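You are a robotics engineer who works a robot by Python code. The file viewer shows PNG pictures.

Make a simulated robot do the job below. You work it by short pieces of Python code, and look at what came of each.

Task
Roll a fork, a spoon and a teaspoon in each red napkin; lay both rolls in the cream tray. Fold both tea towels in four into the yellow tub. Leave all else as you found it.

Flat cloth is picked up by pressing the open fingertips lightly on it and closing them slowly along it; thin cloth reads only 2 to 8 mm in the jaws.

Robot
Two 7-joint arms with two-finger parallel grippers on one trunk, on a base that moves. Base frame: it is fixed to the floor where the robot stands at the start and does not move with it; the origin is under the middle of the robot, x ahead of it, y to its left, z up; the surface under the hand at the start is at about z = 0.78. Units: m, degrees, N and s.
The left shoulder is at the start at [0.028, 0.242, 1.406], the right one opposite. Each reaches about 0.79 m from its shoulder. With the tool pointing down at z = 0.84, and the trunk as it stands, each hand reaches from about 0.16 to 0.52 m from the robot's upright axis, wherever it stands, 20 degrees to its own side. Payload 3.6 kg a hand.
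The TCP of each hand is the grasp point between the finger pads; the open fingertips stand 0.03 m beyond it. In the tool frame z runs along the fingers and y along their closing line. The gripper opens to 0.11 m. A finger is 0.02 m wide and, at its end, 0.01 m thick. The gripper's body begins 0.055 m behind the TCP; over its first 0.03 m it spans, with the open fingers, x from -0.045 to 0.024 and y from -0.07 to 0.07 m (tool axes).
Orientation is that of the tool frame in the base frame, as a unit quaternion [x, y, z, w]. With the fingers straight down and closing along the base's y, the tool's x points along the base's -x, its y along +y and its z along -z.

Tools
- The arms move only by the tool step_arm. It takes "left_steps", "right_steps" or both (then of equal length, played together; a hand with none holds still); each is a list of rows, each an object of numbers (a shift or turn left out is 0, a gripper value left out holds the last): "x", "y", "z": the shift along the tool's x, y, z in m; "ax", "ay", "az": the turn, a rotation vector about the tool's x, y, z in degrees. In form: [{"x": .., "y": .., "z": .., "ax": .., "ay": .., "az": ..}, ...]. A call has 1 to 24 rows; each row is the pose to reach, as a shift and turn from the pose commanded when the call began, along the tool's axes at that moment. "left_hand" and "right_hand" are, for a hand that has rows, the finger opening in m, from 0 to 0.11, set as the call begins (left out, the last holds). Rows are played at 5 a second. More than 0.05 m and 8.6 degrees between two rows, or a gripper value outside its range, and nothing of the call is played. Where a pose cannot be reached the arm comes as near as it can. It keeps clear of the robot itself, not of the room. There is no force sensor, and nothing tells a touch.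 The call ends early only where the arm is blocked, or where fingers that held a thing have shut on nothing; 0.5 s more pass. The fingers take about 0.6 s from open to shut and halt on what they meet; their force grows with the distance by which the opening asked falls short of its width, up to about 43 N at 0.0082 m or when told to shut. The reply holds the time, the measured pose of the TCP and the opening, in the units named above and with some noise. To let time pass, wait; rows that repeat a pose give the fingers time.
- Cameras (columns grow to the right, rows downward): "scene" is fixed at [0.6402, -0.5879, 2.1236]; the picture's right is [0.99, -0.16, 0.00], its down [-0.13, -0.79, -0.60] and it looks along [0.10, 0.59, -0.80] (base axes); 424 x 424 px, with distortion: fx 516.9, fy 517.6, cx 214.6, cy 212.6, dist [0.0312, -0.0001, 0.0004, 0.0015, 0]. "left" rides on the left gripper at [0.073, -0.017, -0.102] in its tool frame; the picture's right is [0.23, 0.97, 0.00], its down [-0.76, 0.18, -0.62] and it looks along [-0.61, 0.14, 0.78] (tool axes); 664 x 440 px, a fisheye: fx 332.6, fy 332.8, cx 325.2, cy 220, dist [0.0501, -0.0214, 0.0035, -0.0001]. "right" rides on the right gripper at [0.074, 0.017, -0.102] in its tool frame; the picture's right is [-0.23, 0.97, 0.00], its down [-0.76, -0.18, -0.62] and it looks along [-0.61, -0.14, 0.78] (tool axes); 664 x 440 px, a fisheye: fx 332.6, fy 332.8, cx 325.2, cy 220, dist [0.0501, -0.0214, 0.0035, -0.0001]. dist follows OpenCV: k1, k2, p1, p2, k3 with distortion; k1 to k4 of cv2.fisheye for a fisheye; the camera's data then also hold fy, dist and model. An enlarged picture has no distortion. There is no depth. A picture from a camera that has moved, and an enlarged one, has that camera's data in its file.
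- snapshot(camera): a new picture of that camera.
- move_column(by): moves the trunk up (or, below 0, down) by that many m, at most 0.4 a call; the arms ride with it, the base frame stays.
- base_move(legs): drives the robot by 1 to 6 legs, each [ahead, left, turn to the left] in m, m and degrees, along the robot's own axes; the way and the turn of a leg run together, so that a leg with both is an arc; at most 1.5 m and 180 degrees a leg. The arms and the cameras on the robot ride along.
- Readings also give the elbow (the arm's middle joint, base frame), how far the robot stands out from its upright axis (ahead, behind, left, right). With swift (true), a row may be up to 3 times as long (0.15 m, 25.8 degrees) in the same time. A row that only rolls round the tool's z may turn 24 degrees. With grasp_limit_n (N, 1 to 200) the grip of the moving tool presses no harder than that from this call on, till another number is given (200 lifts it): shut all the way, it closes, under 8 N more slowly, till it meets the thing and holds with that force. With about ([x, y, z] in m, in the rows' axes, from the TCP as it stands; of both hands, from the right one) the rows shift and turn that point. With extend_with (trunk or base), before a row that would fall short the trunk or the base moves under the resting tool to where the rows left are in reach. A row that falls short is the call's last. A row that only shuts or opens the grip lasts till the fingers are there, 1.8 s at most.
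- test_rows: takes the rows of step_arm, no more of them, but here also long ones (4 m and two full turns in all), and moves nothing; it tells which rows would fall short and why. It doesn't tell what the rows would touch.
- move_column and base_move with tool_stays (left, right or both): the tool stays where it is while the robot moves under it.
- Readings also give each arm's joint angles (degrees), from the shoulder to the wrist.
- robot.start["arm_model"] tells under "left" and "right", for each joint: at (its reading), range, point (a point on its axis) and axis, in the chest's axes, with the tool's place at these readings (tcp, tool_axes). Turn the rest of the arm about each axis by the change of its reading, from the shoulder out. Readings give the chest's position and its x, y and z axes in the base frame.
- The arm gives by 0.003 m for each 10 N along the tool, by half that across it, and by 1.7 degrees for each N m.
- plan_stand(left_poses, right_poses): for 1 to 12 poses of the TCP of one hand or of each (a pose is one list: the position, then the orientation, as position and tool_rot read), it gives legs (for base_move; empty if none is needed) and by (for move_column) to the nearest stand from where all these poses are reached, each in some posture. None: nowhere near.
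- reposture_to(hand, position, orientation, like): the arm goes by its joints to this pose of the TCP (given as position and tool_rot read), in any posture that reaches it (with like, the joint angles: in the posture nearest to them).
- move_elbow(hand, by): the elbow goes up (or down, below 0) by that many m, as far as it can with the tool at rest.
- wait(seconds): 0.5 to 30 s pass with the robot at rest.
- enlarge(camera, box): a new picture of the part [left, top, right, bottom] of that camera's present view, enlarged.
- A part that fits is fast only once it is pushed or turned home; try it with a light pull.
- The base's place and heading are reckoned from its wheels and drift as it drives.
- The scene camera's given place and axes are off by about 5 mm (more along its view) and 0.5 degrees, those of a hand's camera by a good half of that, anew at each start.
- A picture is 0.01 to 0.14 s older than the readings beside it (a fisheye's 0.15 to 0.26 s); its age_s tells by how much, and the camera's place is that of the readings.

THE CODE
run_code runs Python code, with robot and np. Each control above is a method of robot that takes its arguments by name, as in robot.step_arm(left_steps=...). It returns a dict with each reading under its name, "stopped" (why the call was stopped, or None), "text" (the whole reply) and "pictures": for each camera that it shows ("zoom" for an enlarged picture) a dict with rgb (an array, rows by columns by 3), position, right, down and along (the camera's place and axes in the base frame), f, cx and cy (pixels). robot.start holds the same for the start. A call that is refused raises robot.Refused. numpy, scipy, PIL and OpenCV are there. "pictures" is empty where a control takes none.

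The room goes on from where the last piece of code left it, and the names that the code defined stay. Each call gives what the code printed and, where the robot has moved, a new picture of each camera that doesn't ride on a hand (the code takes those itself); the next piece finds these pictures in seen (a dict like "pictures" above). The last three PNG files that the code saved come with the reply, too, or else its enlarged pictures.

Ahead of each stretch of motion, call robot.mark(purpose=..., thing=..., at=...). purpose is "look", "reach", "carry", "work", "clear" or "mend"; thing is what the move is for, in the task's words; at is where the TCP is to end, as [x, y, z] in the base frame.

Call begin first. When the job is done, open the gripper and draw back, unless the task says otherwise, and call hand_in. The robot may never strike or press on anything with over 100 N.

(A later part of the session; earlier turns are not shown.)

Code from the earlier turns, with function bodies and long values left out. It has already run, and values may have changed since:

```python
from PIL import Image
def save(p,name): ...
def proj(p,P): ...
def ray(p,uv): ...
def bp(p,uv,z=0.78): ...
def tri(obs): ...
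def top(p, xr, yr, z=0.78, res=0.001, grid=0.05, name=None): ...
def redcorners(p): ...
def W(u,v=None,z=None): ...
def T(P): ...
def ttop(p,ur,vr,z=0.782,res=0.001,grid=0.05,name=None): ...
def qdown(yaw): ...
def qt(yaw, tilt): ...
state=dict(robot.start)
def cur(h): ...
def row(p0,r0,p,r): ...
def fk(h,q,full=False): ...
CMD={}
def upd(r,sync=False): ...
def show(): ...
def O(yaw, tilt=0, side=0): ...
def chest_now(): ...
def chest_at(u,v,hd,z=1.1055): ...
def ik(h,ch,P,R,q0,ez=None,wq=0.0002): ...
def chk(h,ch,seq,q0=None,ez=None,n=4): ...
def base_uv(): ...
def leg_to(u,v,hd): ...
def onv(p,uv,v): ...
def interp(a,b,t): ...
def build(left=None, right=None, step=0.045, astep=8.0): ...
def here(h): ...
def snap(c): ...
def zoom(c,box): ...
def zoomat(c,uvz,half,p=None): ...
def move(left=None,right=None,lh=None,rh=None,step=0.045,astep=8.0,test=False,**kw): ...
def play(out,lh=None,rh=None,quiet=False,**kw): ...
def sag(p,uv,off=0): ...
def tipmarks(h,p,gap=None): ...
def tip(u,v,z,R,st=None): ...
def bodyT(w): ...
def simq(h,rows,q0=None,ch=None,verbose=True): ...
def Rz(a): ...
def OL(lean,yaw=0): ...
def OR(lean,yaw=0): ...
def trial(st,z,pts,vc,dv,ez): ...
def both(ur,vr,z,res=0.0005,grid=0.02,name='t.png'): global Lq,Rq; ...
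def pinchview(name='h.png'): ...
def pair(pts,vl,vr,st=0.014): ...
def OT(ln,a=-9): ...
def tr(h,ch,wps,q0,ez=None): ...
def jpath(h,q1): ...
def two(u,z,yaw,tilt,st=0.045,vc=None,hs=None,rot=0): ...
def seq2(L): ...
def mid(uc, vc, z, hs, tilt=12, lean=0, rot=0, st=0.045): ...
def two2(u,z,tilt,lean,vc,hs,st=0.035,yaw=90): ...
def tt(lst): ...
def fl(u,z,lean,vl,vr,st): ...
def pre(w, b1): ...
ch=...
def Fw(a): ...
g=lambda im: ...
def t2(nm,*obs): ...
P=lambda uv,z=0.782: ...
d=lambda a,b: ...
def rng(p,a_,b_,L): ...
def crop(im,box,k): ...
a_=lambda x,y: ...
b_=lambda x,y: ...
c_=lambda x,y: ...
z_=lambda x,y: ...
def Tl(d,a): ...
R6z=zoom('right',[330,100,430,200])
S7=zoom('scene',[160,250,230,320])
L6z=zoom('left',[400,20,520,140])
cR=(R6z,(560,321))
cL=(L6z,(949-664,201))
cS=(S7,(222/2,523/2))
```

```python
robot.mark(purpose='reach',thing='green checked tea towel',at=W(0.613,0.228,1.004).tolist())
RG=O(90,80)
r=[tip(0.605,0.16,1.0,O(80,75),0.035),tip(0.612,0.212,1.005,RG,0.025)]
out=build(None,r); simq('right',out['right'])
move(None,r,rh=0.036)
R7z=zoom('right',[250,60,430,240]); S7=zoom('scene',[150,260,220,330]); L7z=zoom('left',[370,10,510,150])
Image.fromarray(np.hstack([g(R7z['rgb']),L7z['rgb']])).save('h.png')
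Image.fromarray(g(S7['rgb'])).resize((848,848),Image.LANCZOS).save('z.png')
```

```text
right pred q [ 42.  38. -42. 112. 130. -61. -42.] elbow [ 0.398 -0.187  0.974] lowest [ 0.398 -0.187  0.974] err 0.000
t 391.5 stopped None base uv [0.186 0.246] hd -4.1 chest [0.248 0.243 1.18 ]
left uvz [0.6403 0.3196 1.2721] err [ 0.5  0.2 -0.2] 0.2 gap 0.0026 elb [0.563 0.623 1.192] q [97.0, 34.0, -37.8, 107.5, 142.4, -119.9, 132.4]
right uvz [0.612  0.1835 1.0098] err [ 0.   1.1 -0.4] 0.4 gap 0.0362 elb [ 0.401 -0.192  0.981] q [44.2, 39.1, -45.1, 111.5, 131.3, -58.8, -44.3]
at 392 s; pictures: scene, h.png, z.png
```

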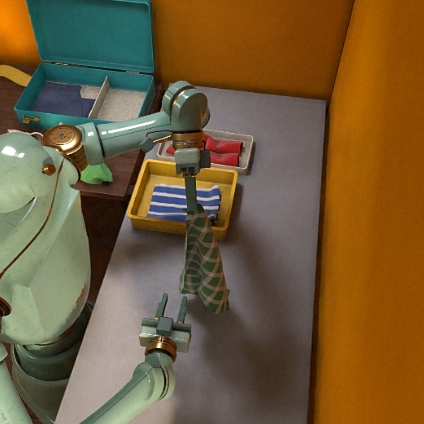

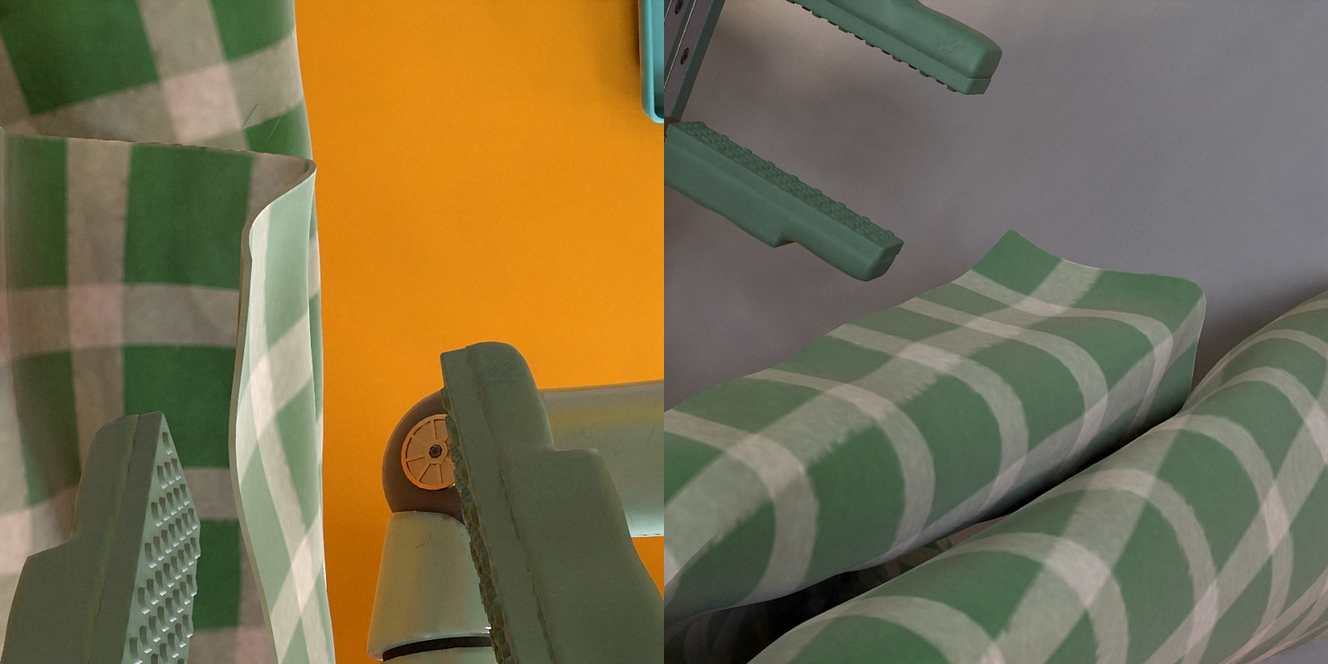

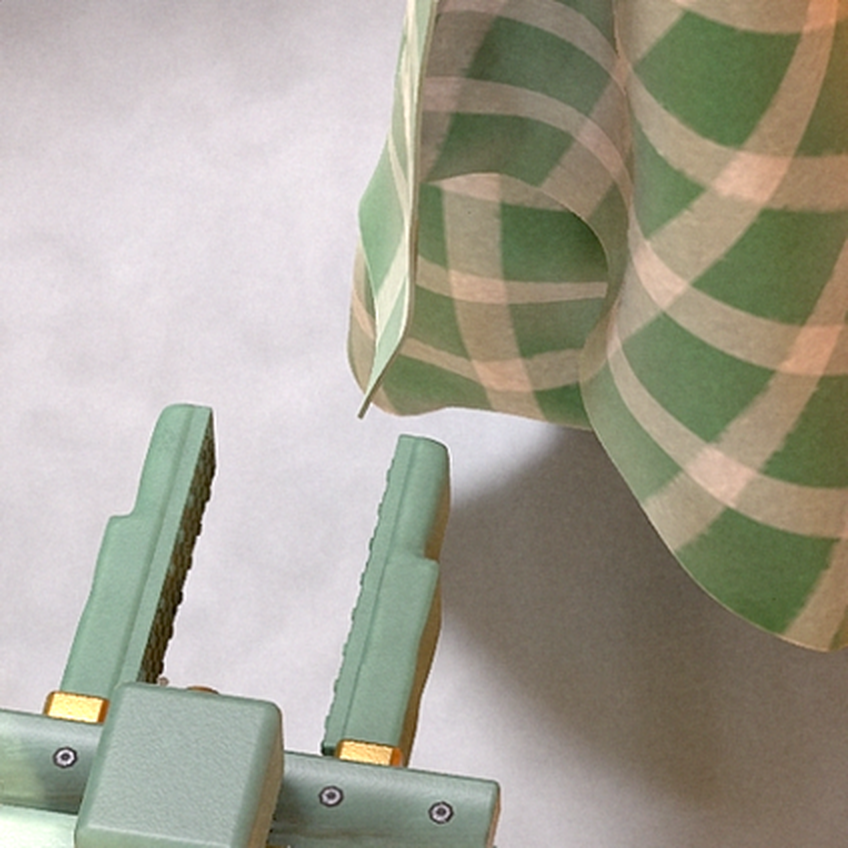

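```python
f1=t2('far tip top',(S7,(400/2,437/2)),(L7z,(903-664,243)))
f2=t2('near tip top',(S7,(210/2,407/2)),(L7z,(985-664,93)))
c=t2('G2',(S7,(361/2,416/2)),(L7z,(1012-664,229)))
c2=t2('short a',(S7,(403/2,345/2)),(L7z,(971-664,271)))
t2('G2 RL',(R7z,(247,245)),(L7z,(1012-664,229)))
print('tip centre',(f1+f2)/2-[0,0.0017,0.01])
```

```text
far tip top [0.626  0.2133 1.0081] [0.002 0.002]
near tip top [0.5881 0.2133 1.0085] [0.0026 0.0026]
G2 [0.6137 0.2298 0.9823] [0.0025 0.0025]
short a [0.6226 0.2344 1.0068] [0.0023 0.0023]
G2 RL [0.6134 0.2324 0.9858] [0.0021 0.0021]
tip centre [0.60701207 0.21159702 0.99830688]
at 392 s; pictures: none, as the robot has not moved
```

```python
move(None,[tip(0.6225,0.224,1.004,RG,0.016),tip(0.623,0.2535,1.001,RG,0.012)],quiet=True)
R7z=zoom('right',[250,60,430,240]); S7=zoom('scene',[150,260,220,330]); L7z=zoom('left',[370,10,510,150])
Image.fromarray(np.hstack([g(R7z['rgb']),L7z['rgb']])).save('h.png')
Image.fromarray(g(S7['rgb'])).resize((848,848),Image.LANCZOS).save('z.png')
```

```text
at 393 s; pictures: scene, h.png, z.png
```

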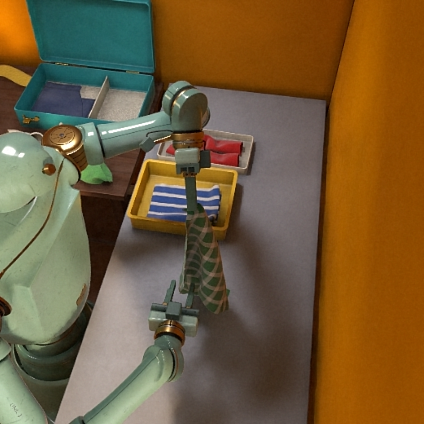

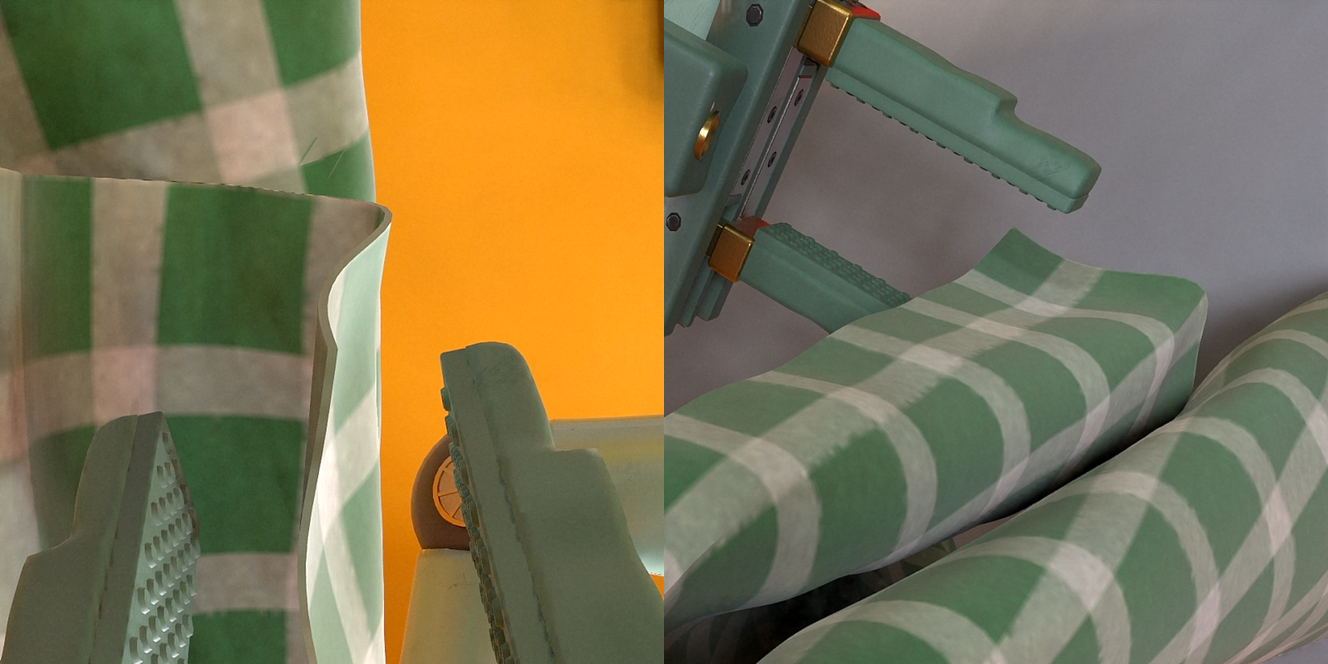

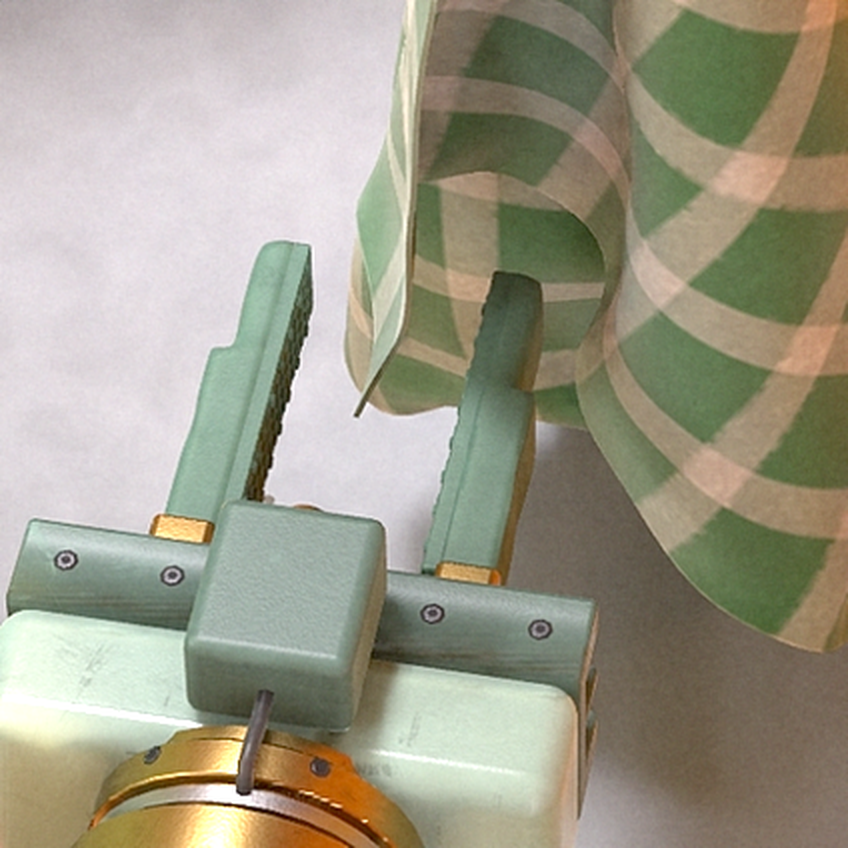

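```python
upd(robot.step_arm(right_steps=[{}],right_hand=0.0,grasp_limit_n=30)); show()
pl0=np.array([0.645,0.30,1.25]); pr0=np.array([0.623,0.2535,1.001])
def spread(t,D):
    pl=pl0+(np.array([0.54,0.372,1.25])-pl0)*t
    d0=(pr0-pl0)/np.linalg.norm(pr0-pl0); d1=np.array([0,-1,0.]); om=np.arccos(d0@d1)
    d=(np.sin((1-t)*om)*d0+np.sin(t*om)*d1)/np.sin(om)
    return pl,pl+d*D
l=[];r=[]
for t,D in((0.25,0.25),(0.5,0.247),(0.75,0.247),(1,0.248)):
    a,b=spread(t,D)
    l.append(tip(*a,Tl(-75-13*t,42+8*t)*O(10-20*t),0.035)); r.append(tip(*b,O(90-4*t,80-30*t),0.035))
out=build(l,r)
for h in out: simq(h,out[h])
move(l,r,test=True)
```

```text
t 394.7 stopped None base uv [0.186 0.246] hd -4.1 chest [0.248 0.243 1.18 ]
left uvz [0.6402 0.3197 1.2721] err [ 0.4  0.3 -0.2] 0.2 gap 0.0026 elb [0.563 0.623 1.192] q [97.0, 34.0, -37.8, 107.5, 142.4, -119.9, 132.4]
right uvz [0.623 0.225 1.006] err [ 0.   1.  -0.2] 0.1 gap 0.002 elb [ 0.424 -0.162  0.973] q [47.0, 32.5, -48.9, 108.3, 124.9, -56.1, -41.5]
left pred q [  83.   48.  -17.  124.  161. -116.  118.] elbow [0.513 0.695 1.147] lowest [0.513 0.695 1.147] err 0.000
right pred q [103.  53. -49. 119. 156. -92.  16.] elbow [ 0.435 -0.251  1.211] lowest [ 0.419 -0.184  0.989] err 0.000
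12 rows; every row is in reach
at 395 s; pictures: scene
```

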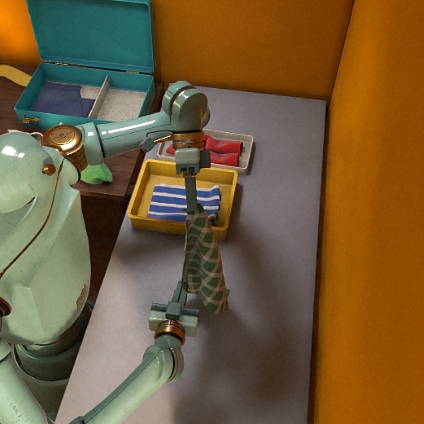

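```python
l=[];r=[]
for t,D in((0.25,0.25),(0.5,0.247),(0.75,0.247),(1,0.248)):
    a,b=spread(t,D)
    l.append(tip(*a,Tl(-75-5*t,42+8*t)*O(10-20*t),0.03)); r.append(tip(*b,O(90-8*t,80-30*t),0.03))
robot.mark(purpose='work',thing='green checked tea towel',at=W(0.54,0.248,1.27).tolist())
move(l,r)
L6=snap('left');R6=snap('right');Image.fromarray(np.hstack([g(L6['rgb']),g(R6['rgb'])])).save('h.png')
S6=zoom('scene',[80,170,290,380]); Image.fromarray(g(S6['rgb'])).resize((848,848),Image.LANCZOS).save('z.png')
```

```text
t 398.4 stopped None base uv [0.186 0.246] hd -4.1 chest [0.248 0.242 1.181]
left uvz [0.5368 0.3945 1.269 ] err [ 0.8 -0.1 -0.3] 0.3 gap 0.0026 elb [0.511 0.697 1.149] q [83.4, 48.8, -15.2, 127.8, 157.4, -116.0, 119.4]
right uvz [0.5365 0.1019 1.2686] err [-0.3  0.7 -0.7] 0.3 gap 0.002 elb [ 0.431 -0.253  1.212] q [103.0, 54.0, -48.2, 121.8, 152.8, -90.2, 20.1]
at 399 s; pictures: scene, h.png, z.png
```

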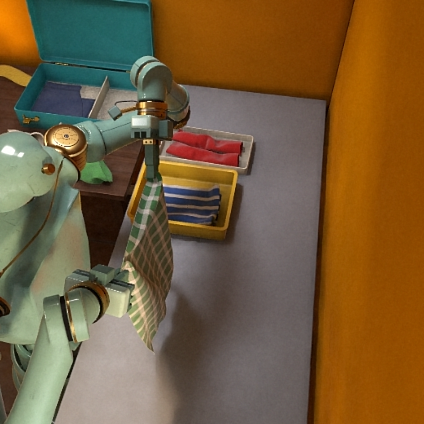

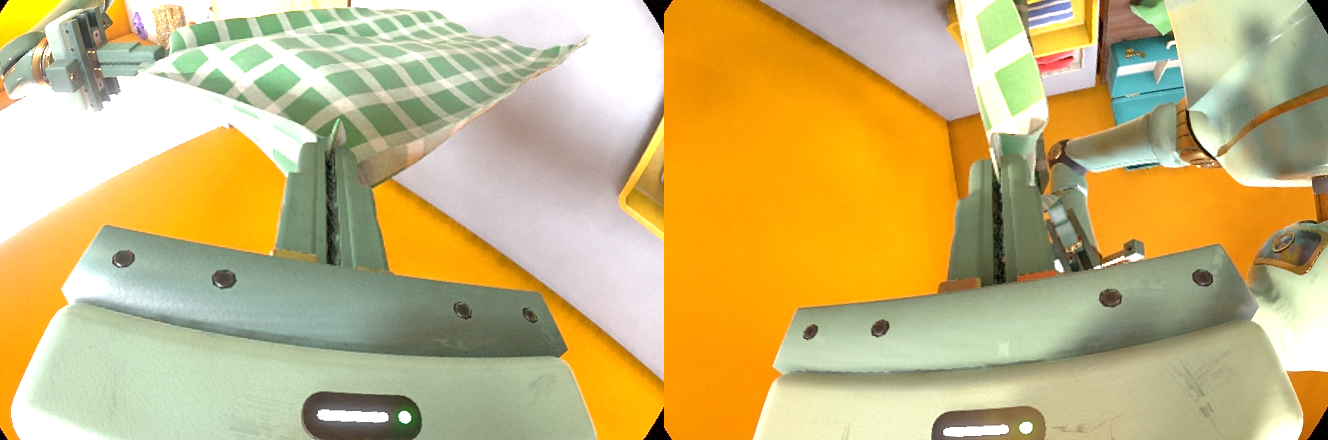

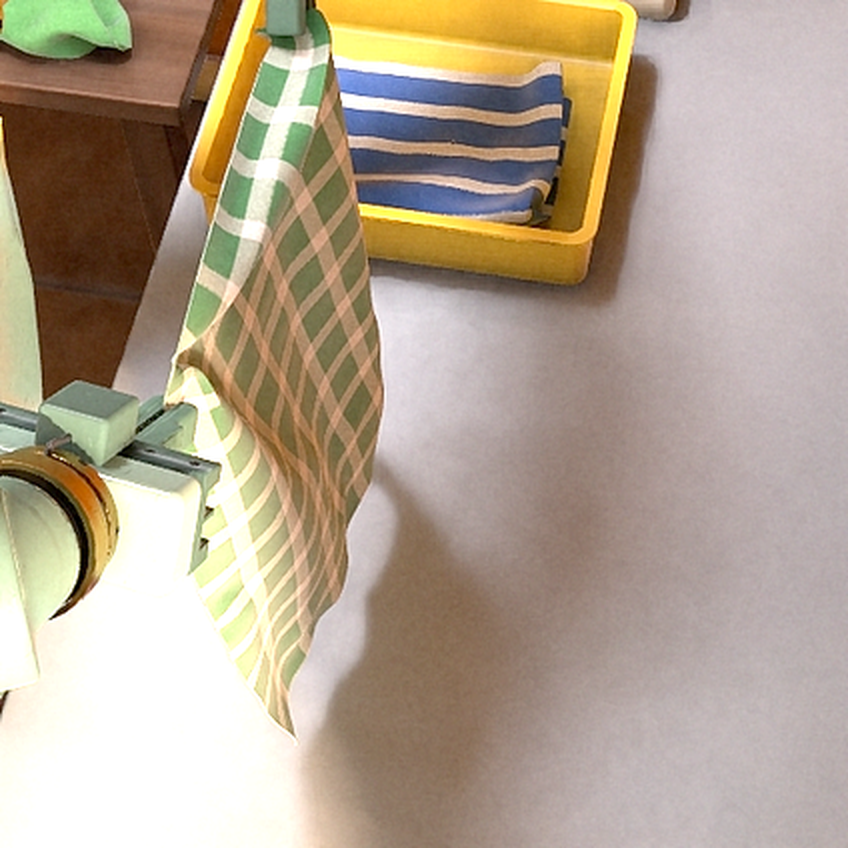

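```python
L6=snap('left');L6z=zoom('left',[130,0,400,200]); L7z=zoom('left',[400,0,620,140])
Image.fromarray(np.hstack([L6z['rgb'],L7z['rgb']])).save('h.png')
S6=zoom('scene',[100,220,240,360]); Image.fromarray(S6['rgb']).resize((848,848),Image.LANCZOS).save('z.png')
R6=snap('right'); Image.fromarray(np.hstack([L6['rgb'],R6['rgb']])).save('s.png')
```

```text
at 402 s; pictures: h.png, z.png, s.png
```

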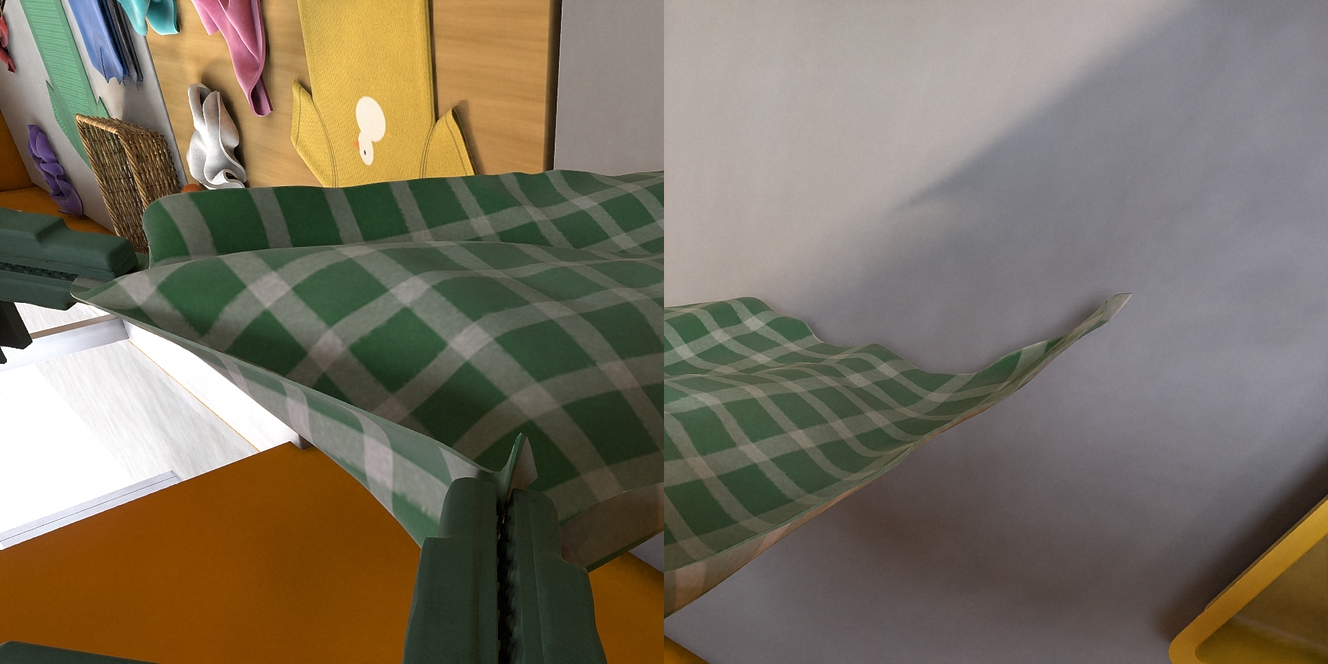

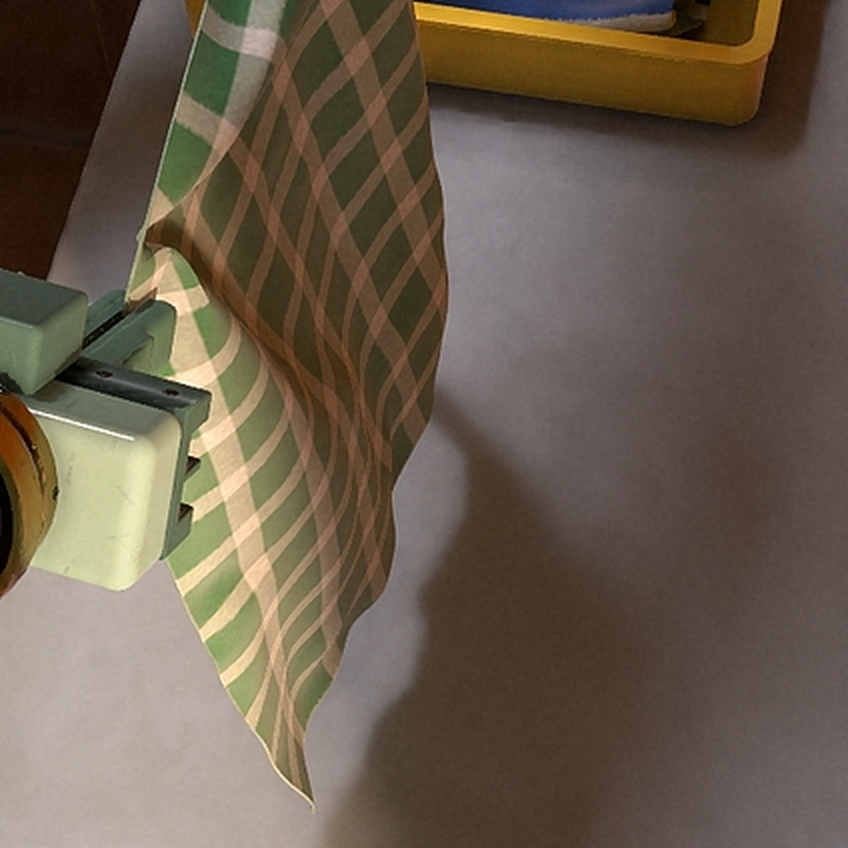

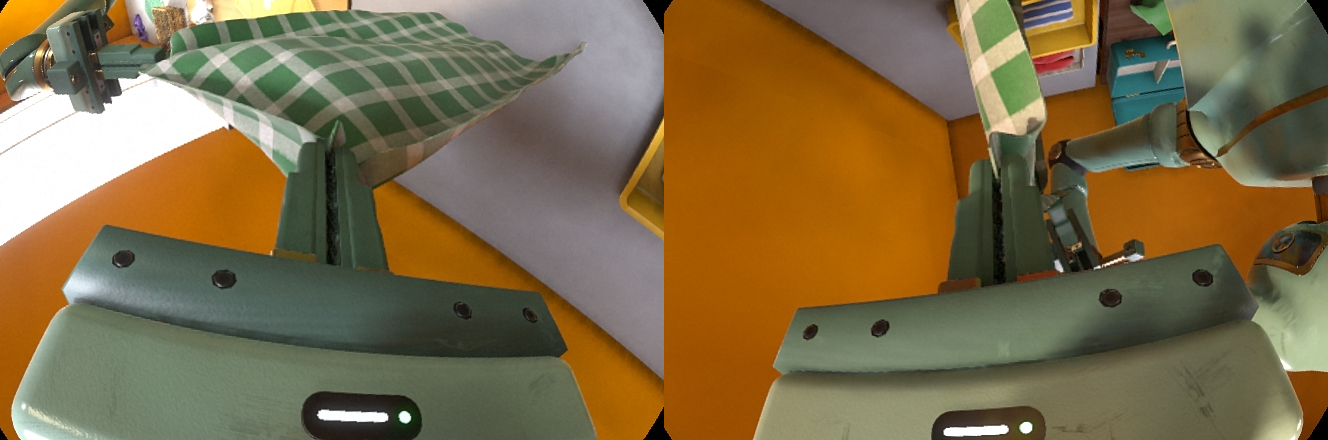

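```python
for z_ in (0.80,0.82,0.84):
    print(z_,'L',T(bp(L7z,(1131-664,294),z_)).round(3),'R scene',T(bp(S6,(313/2,812/2),z_)).round(3),'R left cam',T(bp(L7z,(755-664,297),z_)).round(3))
t2('R corner',(L7z,(755-664,297)),(S6,(313/2,812/2)))
t2('left side',(L7z,(1131-664,294)),(S6,(140/2,237/2)))
def gl(u,z,la,ra,lean,vl,vr,st=0.035,ly=0):
    # la: left hand's inward lean; ra: right hand's inward tilt; lean: right hand's forward lean
    return tip(u,vl,z,Tl(-85,la)*O(ly),st),tip(u,vr,z,O(87,ra,-lean),st)
Lp=[gl(0.535,1.215,48,46,0,0.372,0.122,0.02,-8),gl(0.56,1.19,44,42,0,0.372,0.121,0.025,-6),gl(0.62,1.135,38,34,4,0.373,0.12,0.03,-4),gl(0.70,1.06,30,24,8,0.374,0.119,0.03,-2),gl(0.775,0.995,24,14,12,0.374,0.118,0.03)]
l,r=seq2(Lp); out=build(l,r)
for h in out: simq(h,out[h])
move(l,r,test=True)
```

```text
0.8 L [0.516 0.393 0.8  ] R scene [0.545 0.136 0.8  ] R left cam [0.549 0.142 0.8  ]
0.82 L [0.513 0.396 0.82 ] R scene [0.549 0.129 0.82 ] R left cam [0.545 0.154 0.82 ]
0.84 L [0.51  0.398 0.84 ] R scene [0.552 0.121 0.84 ] R left cam [0.541 0.167 0.84 ]
R corner [0.547  0.1385 0.7958] [0.0032 0.0032]
left side [0.4612 0.3804 0.8963] [0.0491 0.0491]
left pred q [  68.   26.  -32.   84.  121. -136.   94.] elbow [0.55  0.588 1.051] lowest [0.55  0.588 1.051] err 0.000
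right pred q [  89.   26.  -70.   85.  110. -104.   -1.] elbow [ 0.531 -0.134  1.138] lowest [ 0.531 -0.134  1.138] err 0.000
15 rows; every row is in reach
at 402 s; pictures: scene
```

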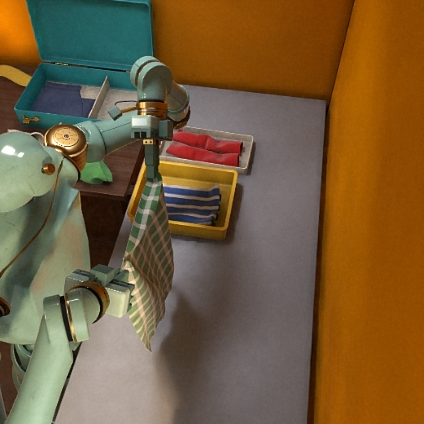

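```python
Lp=[gl(0.522,1.236,50,48,0,0.372,0.123,0.015,-10),gl(0.55,1.214,46,42,0,0.372,0.121,0.018,-8),gl(0.60,1.17,40,32,4,0.372,0.119,0.025,-5),gl(0.69,1.085,31,20,8,0.372,0.117,0.03,-2),gl(0.775,1.0,24,10,12,0.372,0.116,0.03)]
l,r=seq2(Lp); out=build(l,r)
for h in out: simq(h,out[h])
move(l,r)
both((0.45,0.88),(0.02,0.5),0.782,0.0007,0.05)
S6=zoom('scene',[110,230,260,380]); Image.fromarray(g(S6['rgb'])).resize((848,848),Image.LANCZOS).save('z.png')
```

```text
left pred q [  69.   26.  -33.   84.  122. -136.   95.] elbow [0.552 0.588 1.055] lowest [0.552 0.588 1.055] err 0.000
right pred q [  91.   25.  -72.   84.  111. -108.    1.] elbow [ 0.535 -0.126  1.147] lowest [ 0.535 -0.126  1.147] err 0.000
t 405.5 stopped None base uv [0.186 0.246] hd -4.1 chest [0.247 0.242 1.18 ]
left uvz [0.7732 0.3839 1.0264] err [-0.7 -0.3 -1. ] 0.3 gap 0.0024 elb [0.551 0.588 1.053] q [68.2, 26.2, -32.1, 84.6, 122.1, -136.5, 95.2]
right uvz [0.7675 0.1121 1.0289] err [-1.   0.9  0. ] 0.3 gap 0.002 elb [ 0.536 -0.125  1.148] q [91.4, 24.6, -72.3, 84.1, 111.5, -108.1, 1.4]
at 406 s; pictures: scene, t.png, h.png, z.png
```

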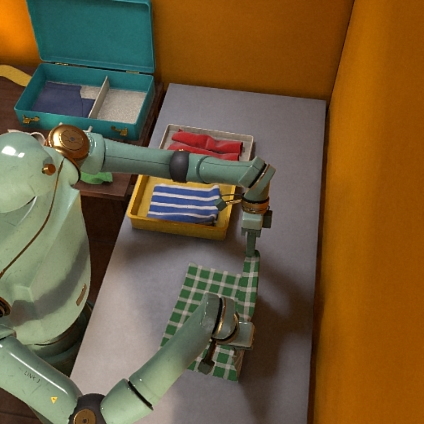

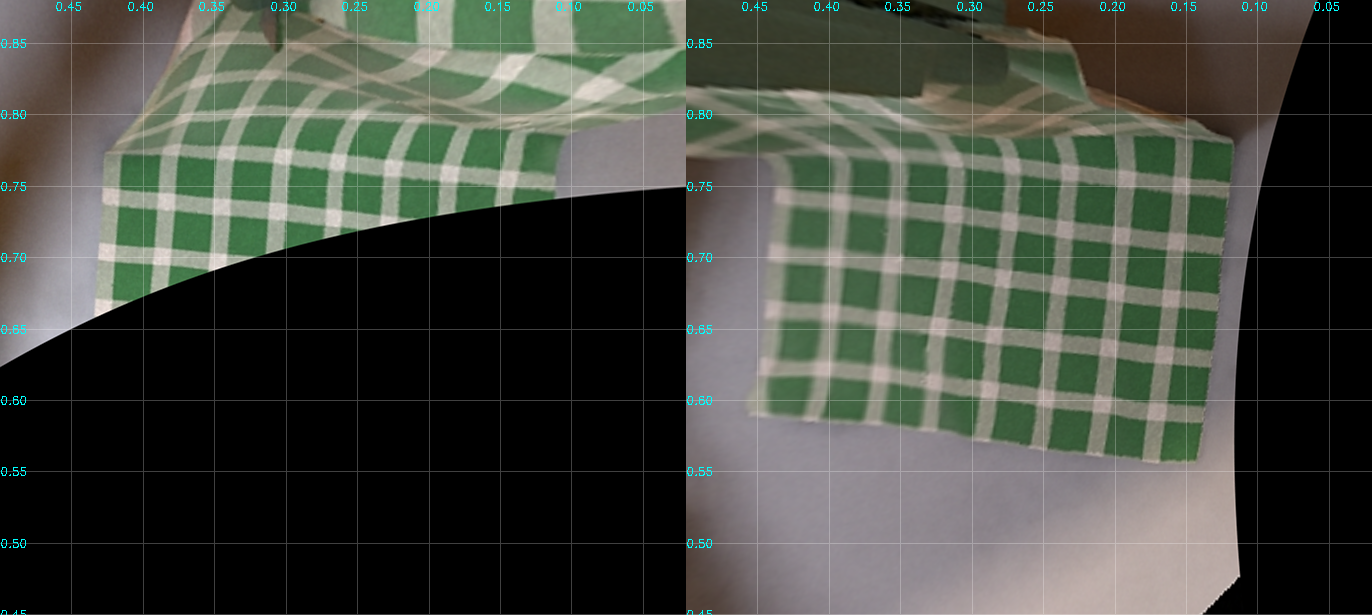

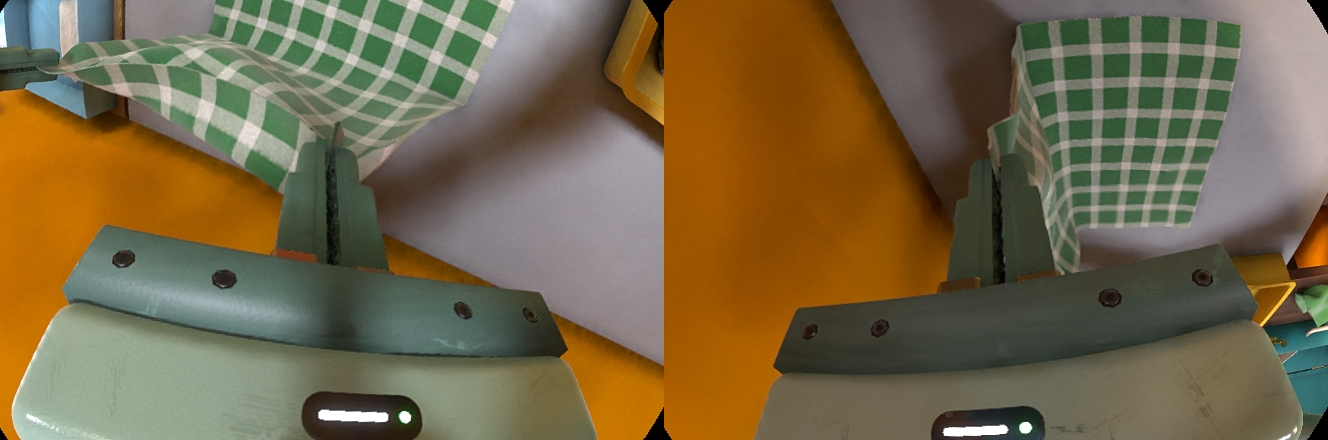

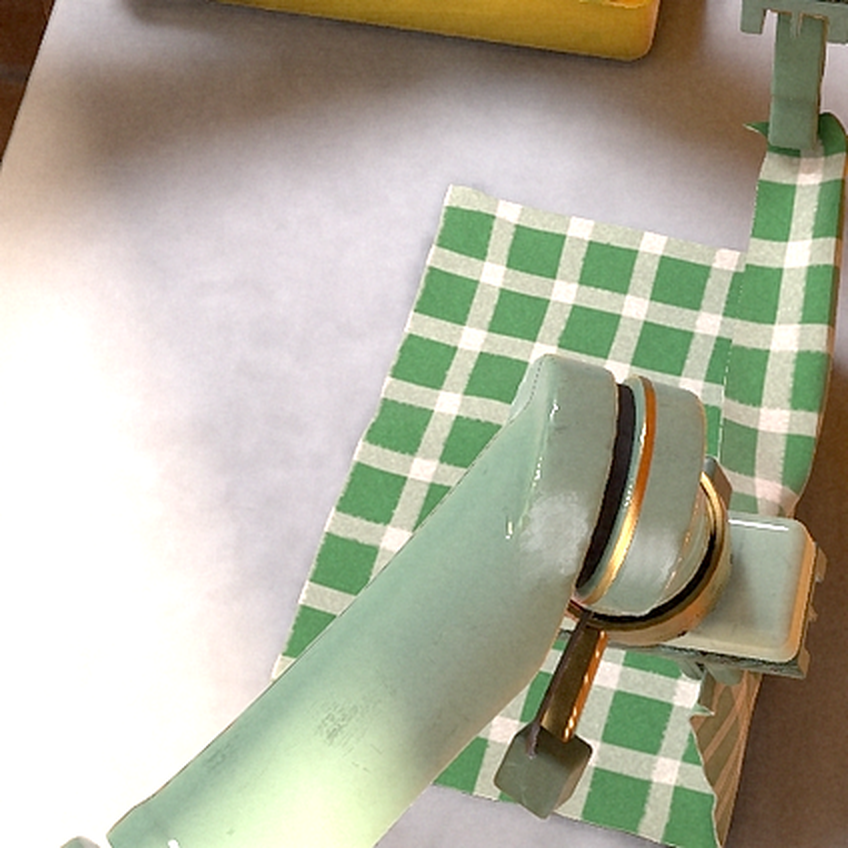

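```python
ROT=-6; e1=np.array([np.cos(np.radians(ROT)),np.sin(np.radians(ROT))]); e2=np.array([-e1[1],e1[0]]); F=np.array([0.795,0.266])
def gf(sl,sr,zl,zr,la,lean,ra=0,st=0.03,tl=0.12,tr_=-0.139,ll=0):
    a=F+sl*e1+tl*e2; b=F+sr*e1+tr_*e2
    return tip(*a,zl,Rz(ROT)*Tl(-90,la)*O(0,ll),st),tip(*b,zr,Rz(ROT)*O(90,ra,-lean),st)
Lp=[gf(0.02,0.018,0.968,0.972,20,18,5,0.025,0.117,-0.141,8),gf(-0.045,-0.04,0.958,0.96,18,26,ll=8),gf(-0.108,-0.102,0.925,0.927,16,34,ll=8),gf(-0.155,-0.147,0.876,0.878,14,40,ll=8)]
Le=[gf(-0.188,-0.179,0.832,0.836,12,45,ll=6),gf(-0.208,-0.198,0.792,0.799,10,48,ll=4)]
l,r=seq2(Lp+Le); out=build(l,r)
for h in out: simq(h,out[h])
move(l,r,test=True)
l,r=seq2(Lp); move(l,r)
both((0.48,0.88),(0.05,0.5),0.783,0.0007,0.05)
S6=zoom('scene',[110,230,260,380]); Image.fromarray(g(S6['rgb'])).resize((848,848),Image.LANCZOS).save('z.png')
```

```text
left pred q [  25.   36.  -32.  120.   89. -124.   88.] elbow [0.392 0.644 0.932] lowest [0.392 0.644 0.932] err 0.000
right pred q [  65.   22. -112.  124.   46. -127.   67.] elbow [ 0.485 -0.111  1.003] lowest [ 0.485 -0.111  1.003] err 0.000
16 rows; every row is in reach
t 408.9 stopped None base uv [0.186 0.246] hd -4.1 chest [0.247 0.243 1.181]
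left uvz [0.6497 0.4094 0.9048] err [-0.3  0.3 -0. ] 0.3 gap 0.0024 elb [0.444 0.639 0.959] q [37.4, 35.0, -28.5, 118.5, 104.3, -132.5, 95.3]
right uvz [0.6144 0.1455 0.9006] err [-0.7  0.3 -0.4] 0.1 gap 0.002 elb [ 0.514 -0.129  1.072] q [78.4, 25.9, -99.0, 127.6, 67.4, -121.3, 55.4]
at 409 s; pictures: scene, t.png, h.png, z.png
```

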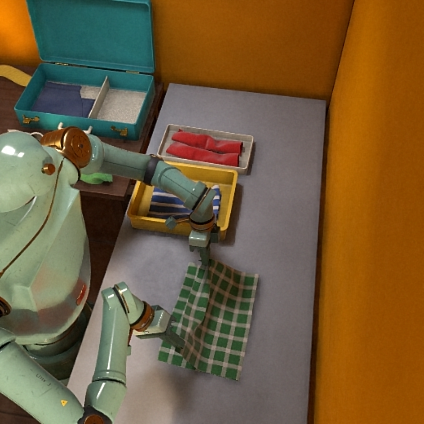

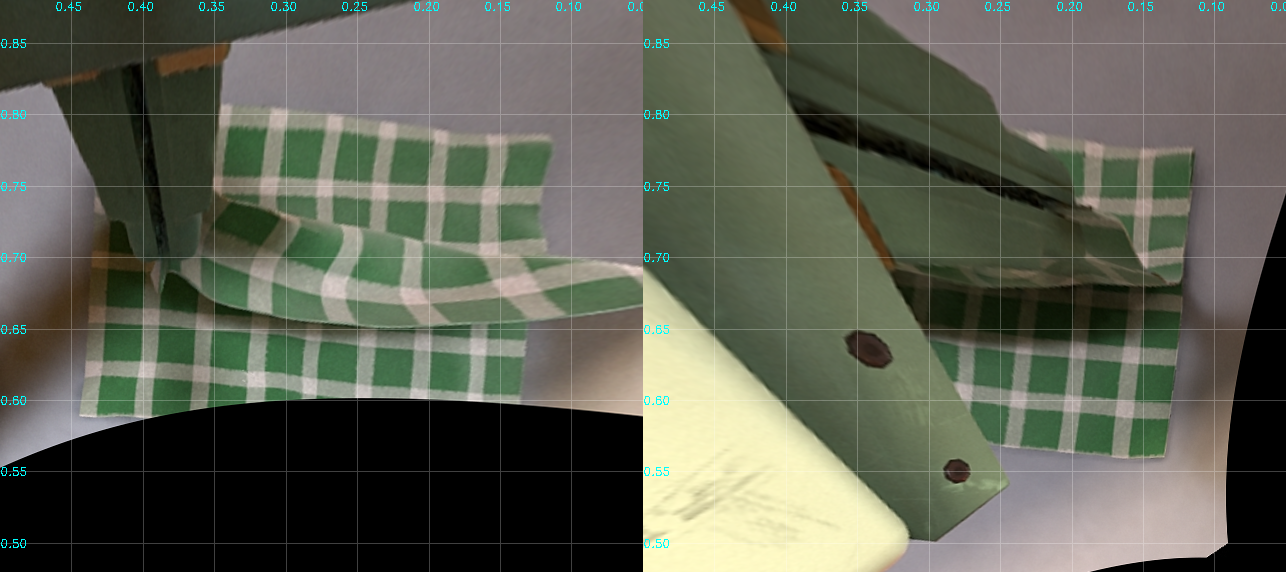

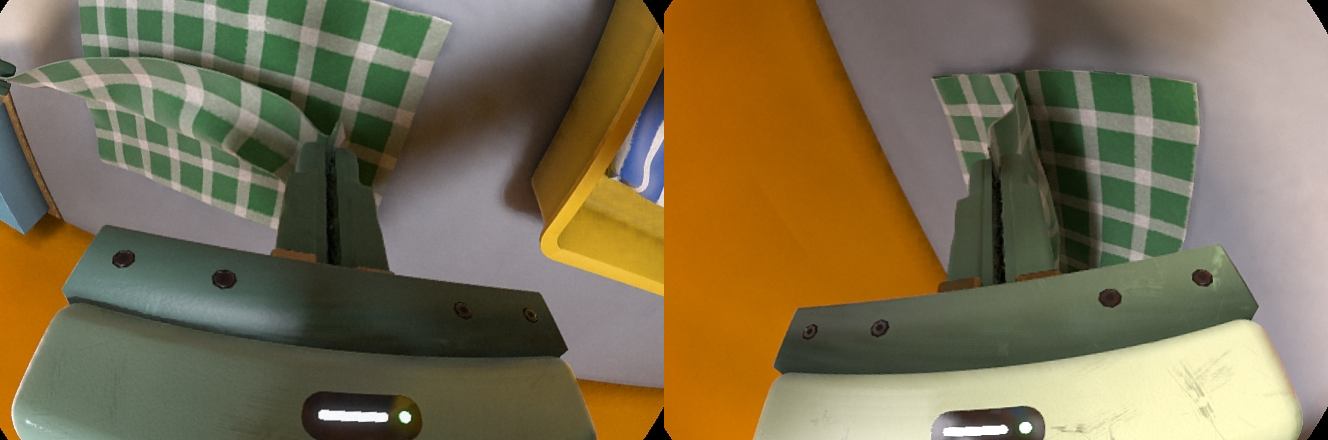

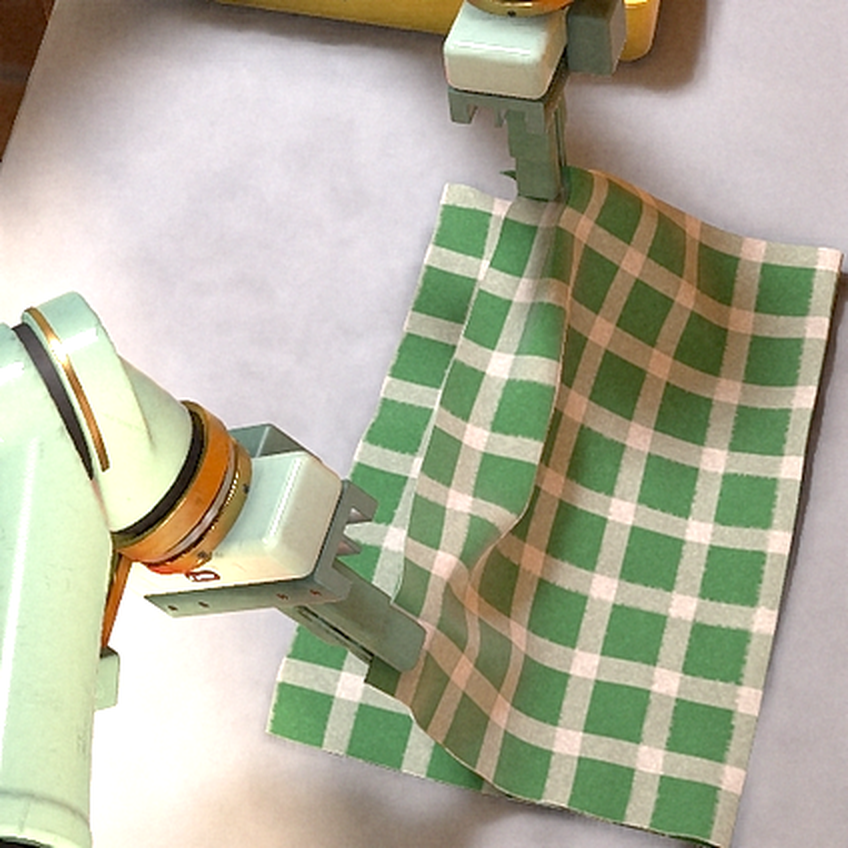

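```python
upd(robot.move_elbow(hand='left',by=0.06)); CMD['left']=cur('left')
Le=[gf(-0.19,-0.177,0.832,0.836,10,44,ll=6,st=0.022,tl=0.1205,tr_=-0.141),gf(-0.2105,-0.194,0.790,0.797,6,46,ll=4,st=0.016,tl=0.1205,tr_=-0.142)]
l,r=seq2(Le); out=build(l,r)
for h in out: simq(h,out[h])
move(l,r)
both((0.48,0.88),(0.05,0.5),0.784,0.0007,0.05)
S6=zoom('scene',[130,240,280,390]); Image.fromarray(g(S6['rgb'])).resize((848,848),Image.LANCZOS).save('z.png')
```

```text
left pred q [  41.   46.  -55.  120.   88. -110.   93.] elbow [0.437 0.68  0.988] lowest [0.437 0.68  0.988] err 0.000
right pred q [  67.   23. -112.  124.   47. -124.   65.] elbow [ 0.49  -0.115  1.012] lowest [ 0.49  -0.115  1.012] err 0.000
t 411.9 stopped None base uv [0.186 0.246] hd -4.1 chest [0.247 0.243 1.181]
left uvz [0.5959 0.4119 0.8191] err [-0.6  0.8 -0.7] 0.4 gap 0.0024 elb [0.436 0.682 0.991] q [41.1, 46.5, -55.6, 120.7, 87.1, -108.8, 92.8]
right uvz [0.5656 0.1483 0.8174] err [-0.2  1.  -0.4] 0.1 gap 0.002 elb [ 0.49  -0.114  1.012] q [67.0, 23.0, -111.9, 124.2, 47.0, -124.2, 65.5]
at 412 s; pictures: scene, t.png, h.png, z.png
```

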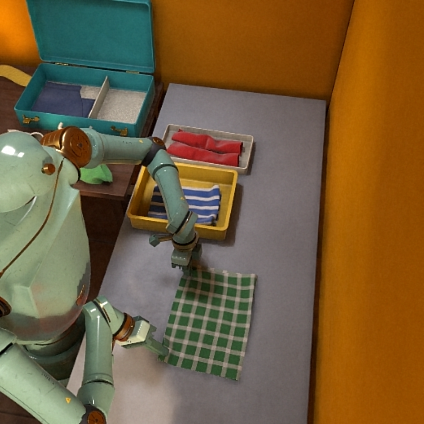

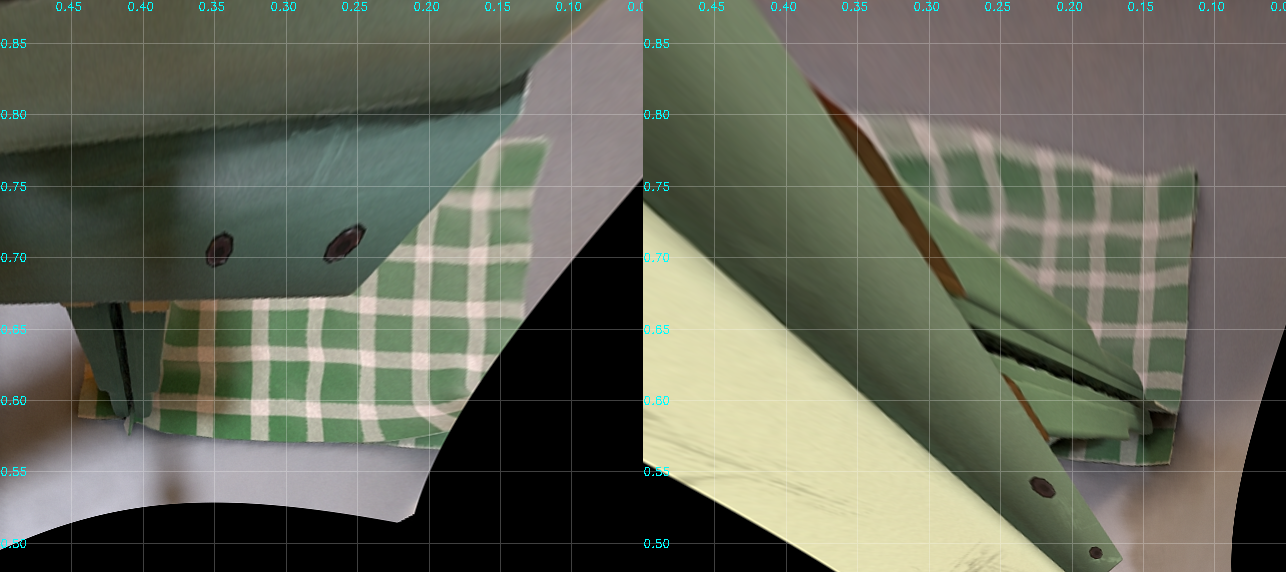

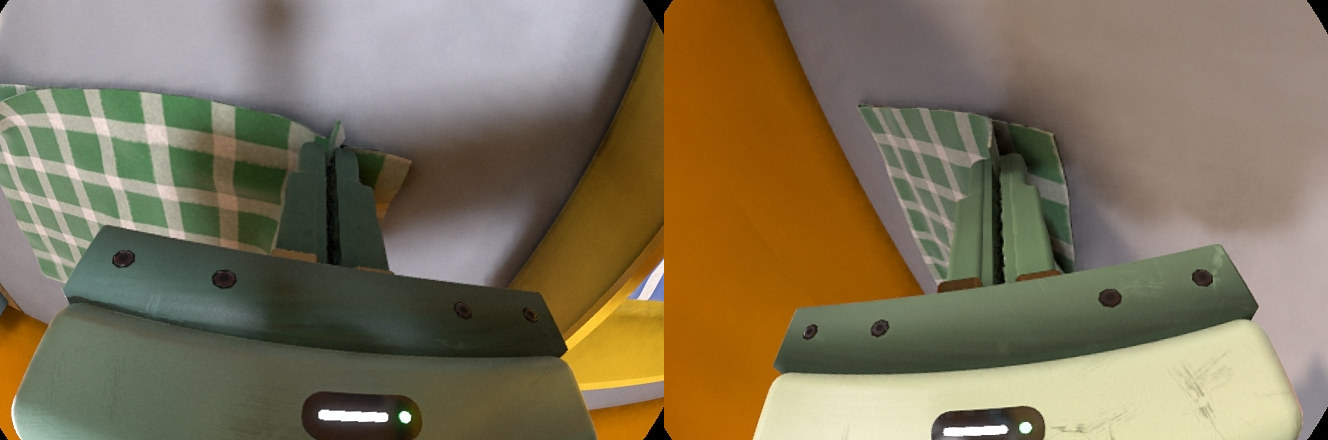

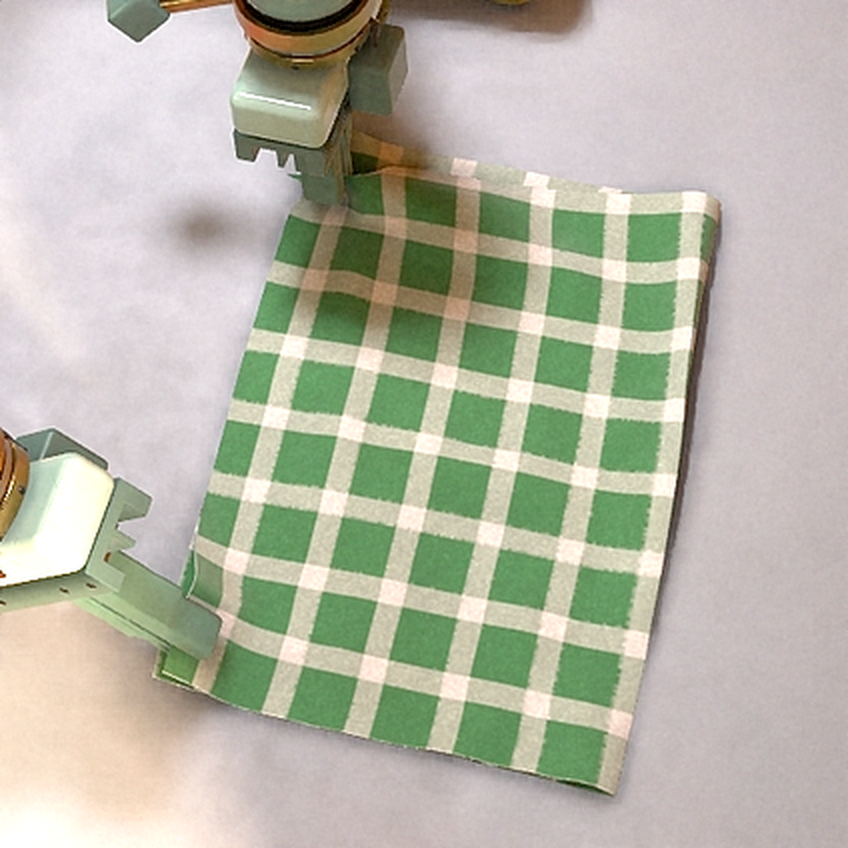

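```python
robot.mark(purpose='clear',thing='green checked tea towel',at=W(0.57,0.28,0.87).tolist())
k=dict(tl=0.1205,tr_=-0.142,ll=4)
Le=[gf(-0.2105,-0.1945,0.790,0.7995,6,46,st=0.02,**k),gf(-0.2105,-0.196,0.791,0.8015,6,46,st=0.02,**k),gf(-0.2105,-0.212,0.803,0.809,6,46,st=0.01,**k),gf(-0.2105,-0.232,0.83,0.83,5,42,st=0.018,**k)]
l,r=seq2(Le); move(l,r,lh=0.03,rh=0.012)
both((0.48,0.88),(0.05,0.5),0.784,0.0007,0.05)
S6=zoom('scene',[130,240,280,390]); Image.fromarray(g(S6['rgb'])).resize((848,848),Image.LANCZOS).save('z.png')
ch=chest_now()
for tn,tf in((4,4),(14,-8),(22,-16)):
    tr('left',ch,[tip(0.595,0.286,0.783,Rz(-6)*O(0,tn))],state['left_joint angles'])
    tr('right',ch,[tip(0.65,0.18,0.86,O(130,0)),tip(0.768,0.269,0.783,Rz(-6)*O(180,tf))],state['right_joint angles'])
```

```text
Traceback (most recent call last):
  File "code162", line 4, in <module>
    l,r=seq2(Le); move(l,r,lh=0.03,rh=0.012)
                  ~~~~^^^^^^^^^^^^^^^^^^^^^^
  File "code18", line 7, in move
    if 'fall short' in r['text']: raise RuntimeError('not played: '+r['text'])
                                  ^^^^^^^^^^^^^^^^^^^^^^^^^^^^^^^^^^^^^^^^^^^^
RuntimeError: not played: right hand would fall short: row 5, 6 (row 5: the arm would meet the robot's body; short by 0.016 m and 2.0 degrees; the last pose is in reach with the trunk moved by 0.05 m; with extend_with the robot looks for a place from which the rows are in reach)
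at 412 s; pictures: scene
```

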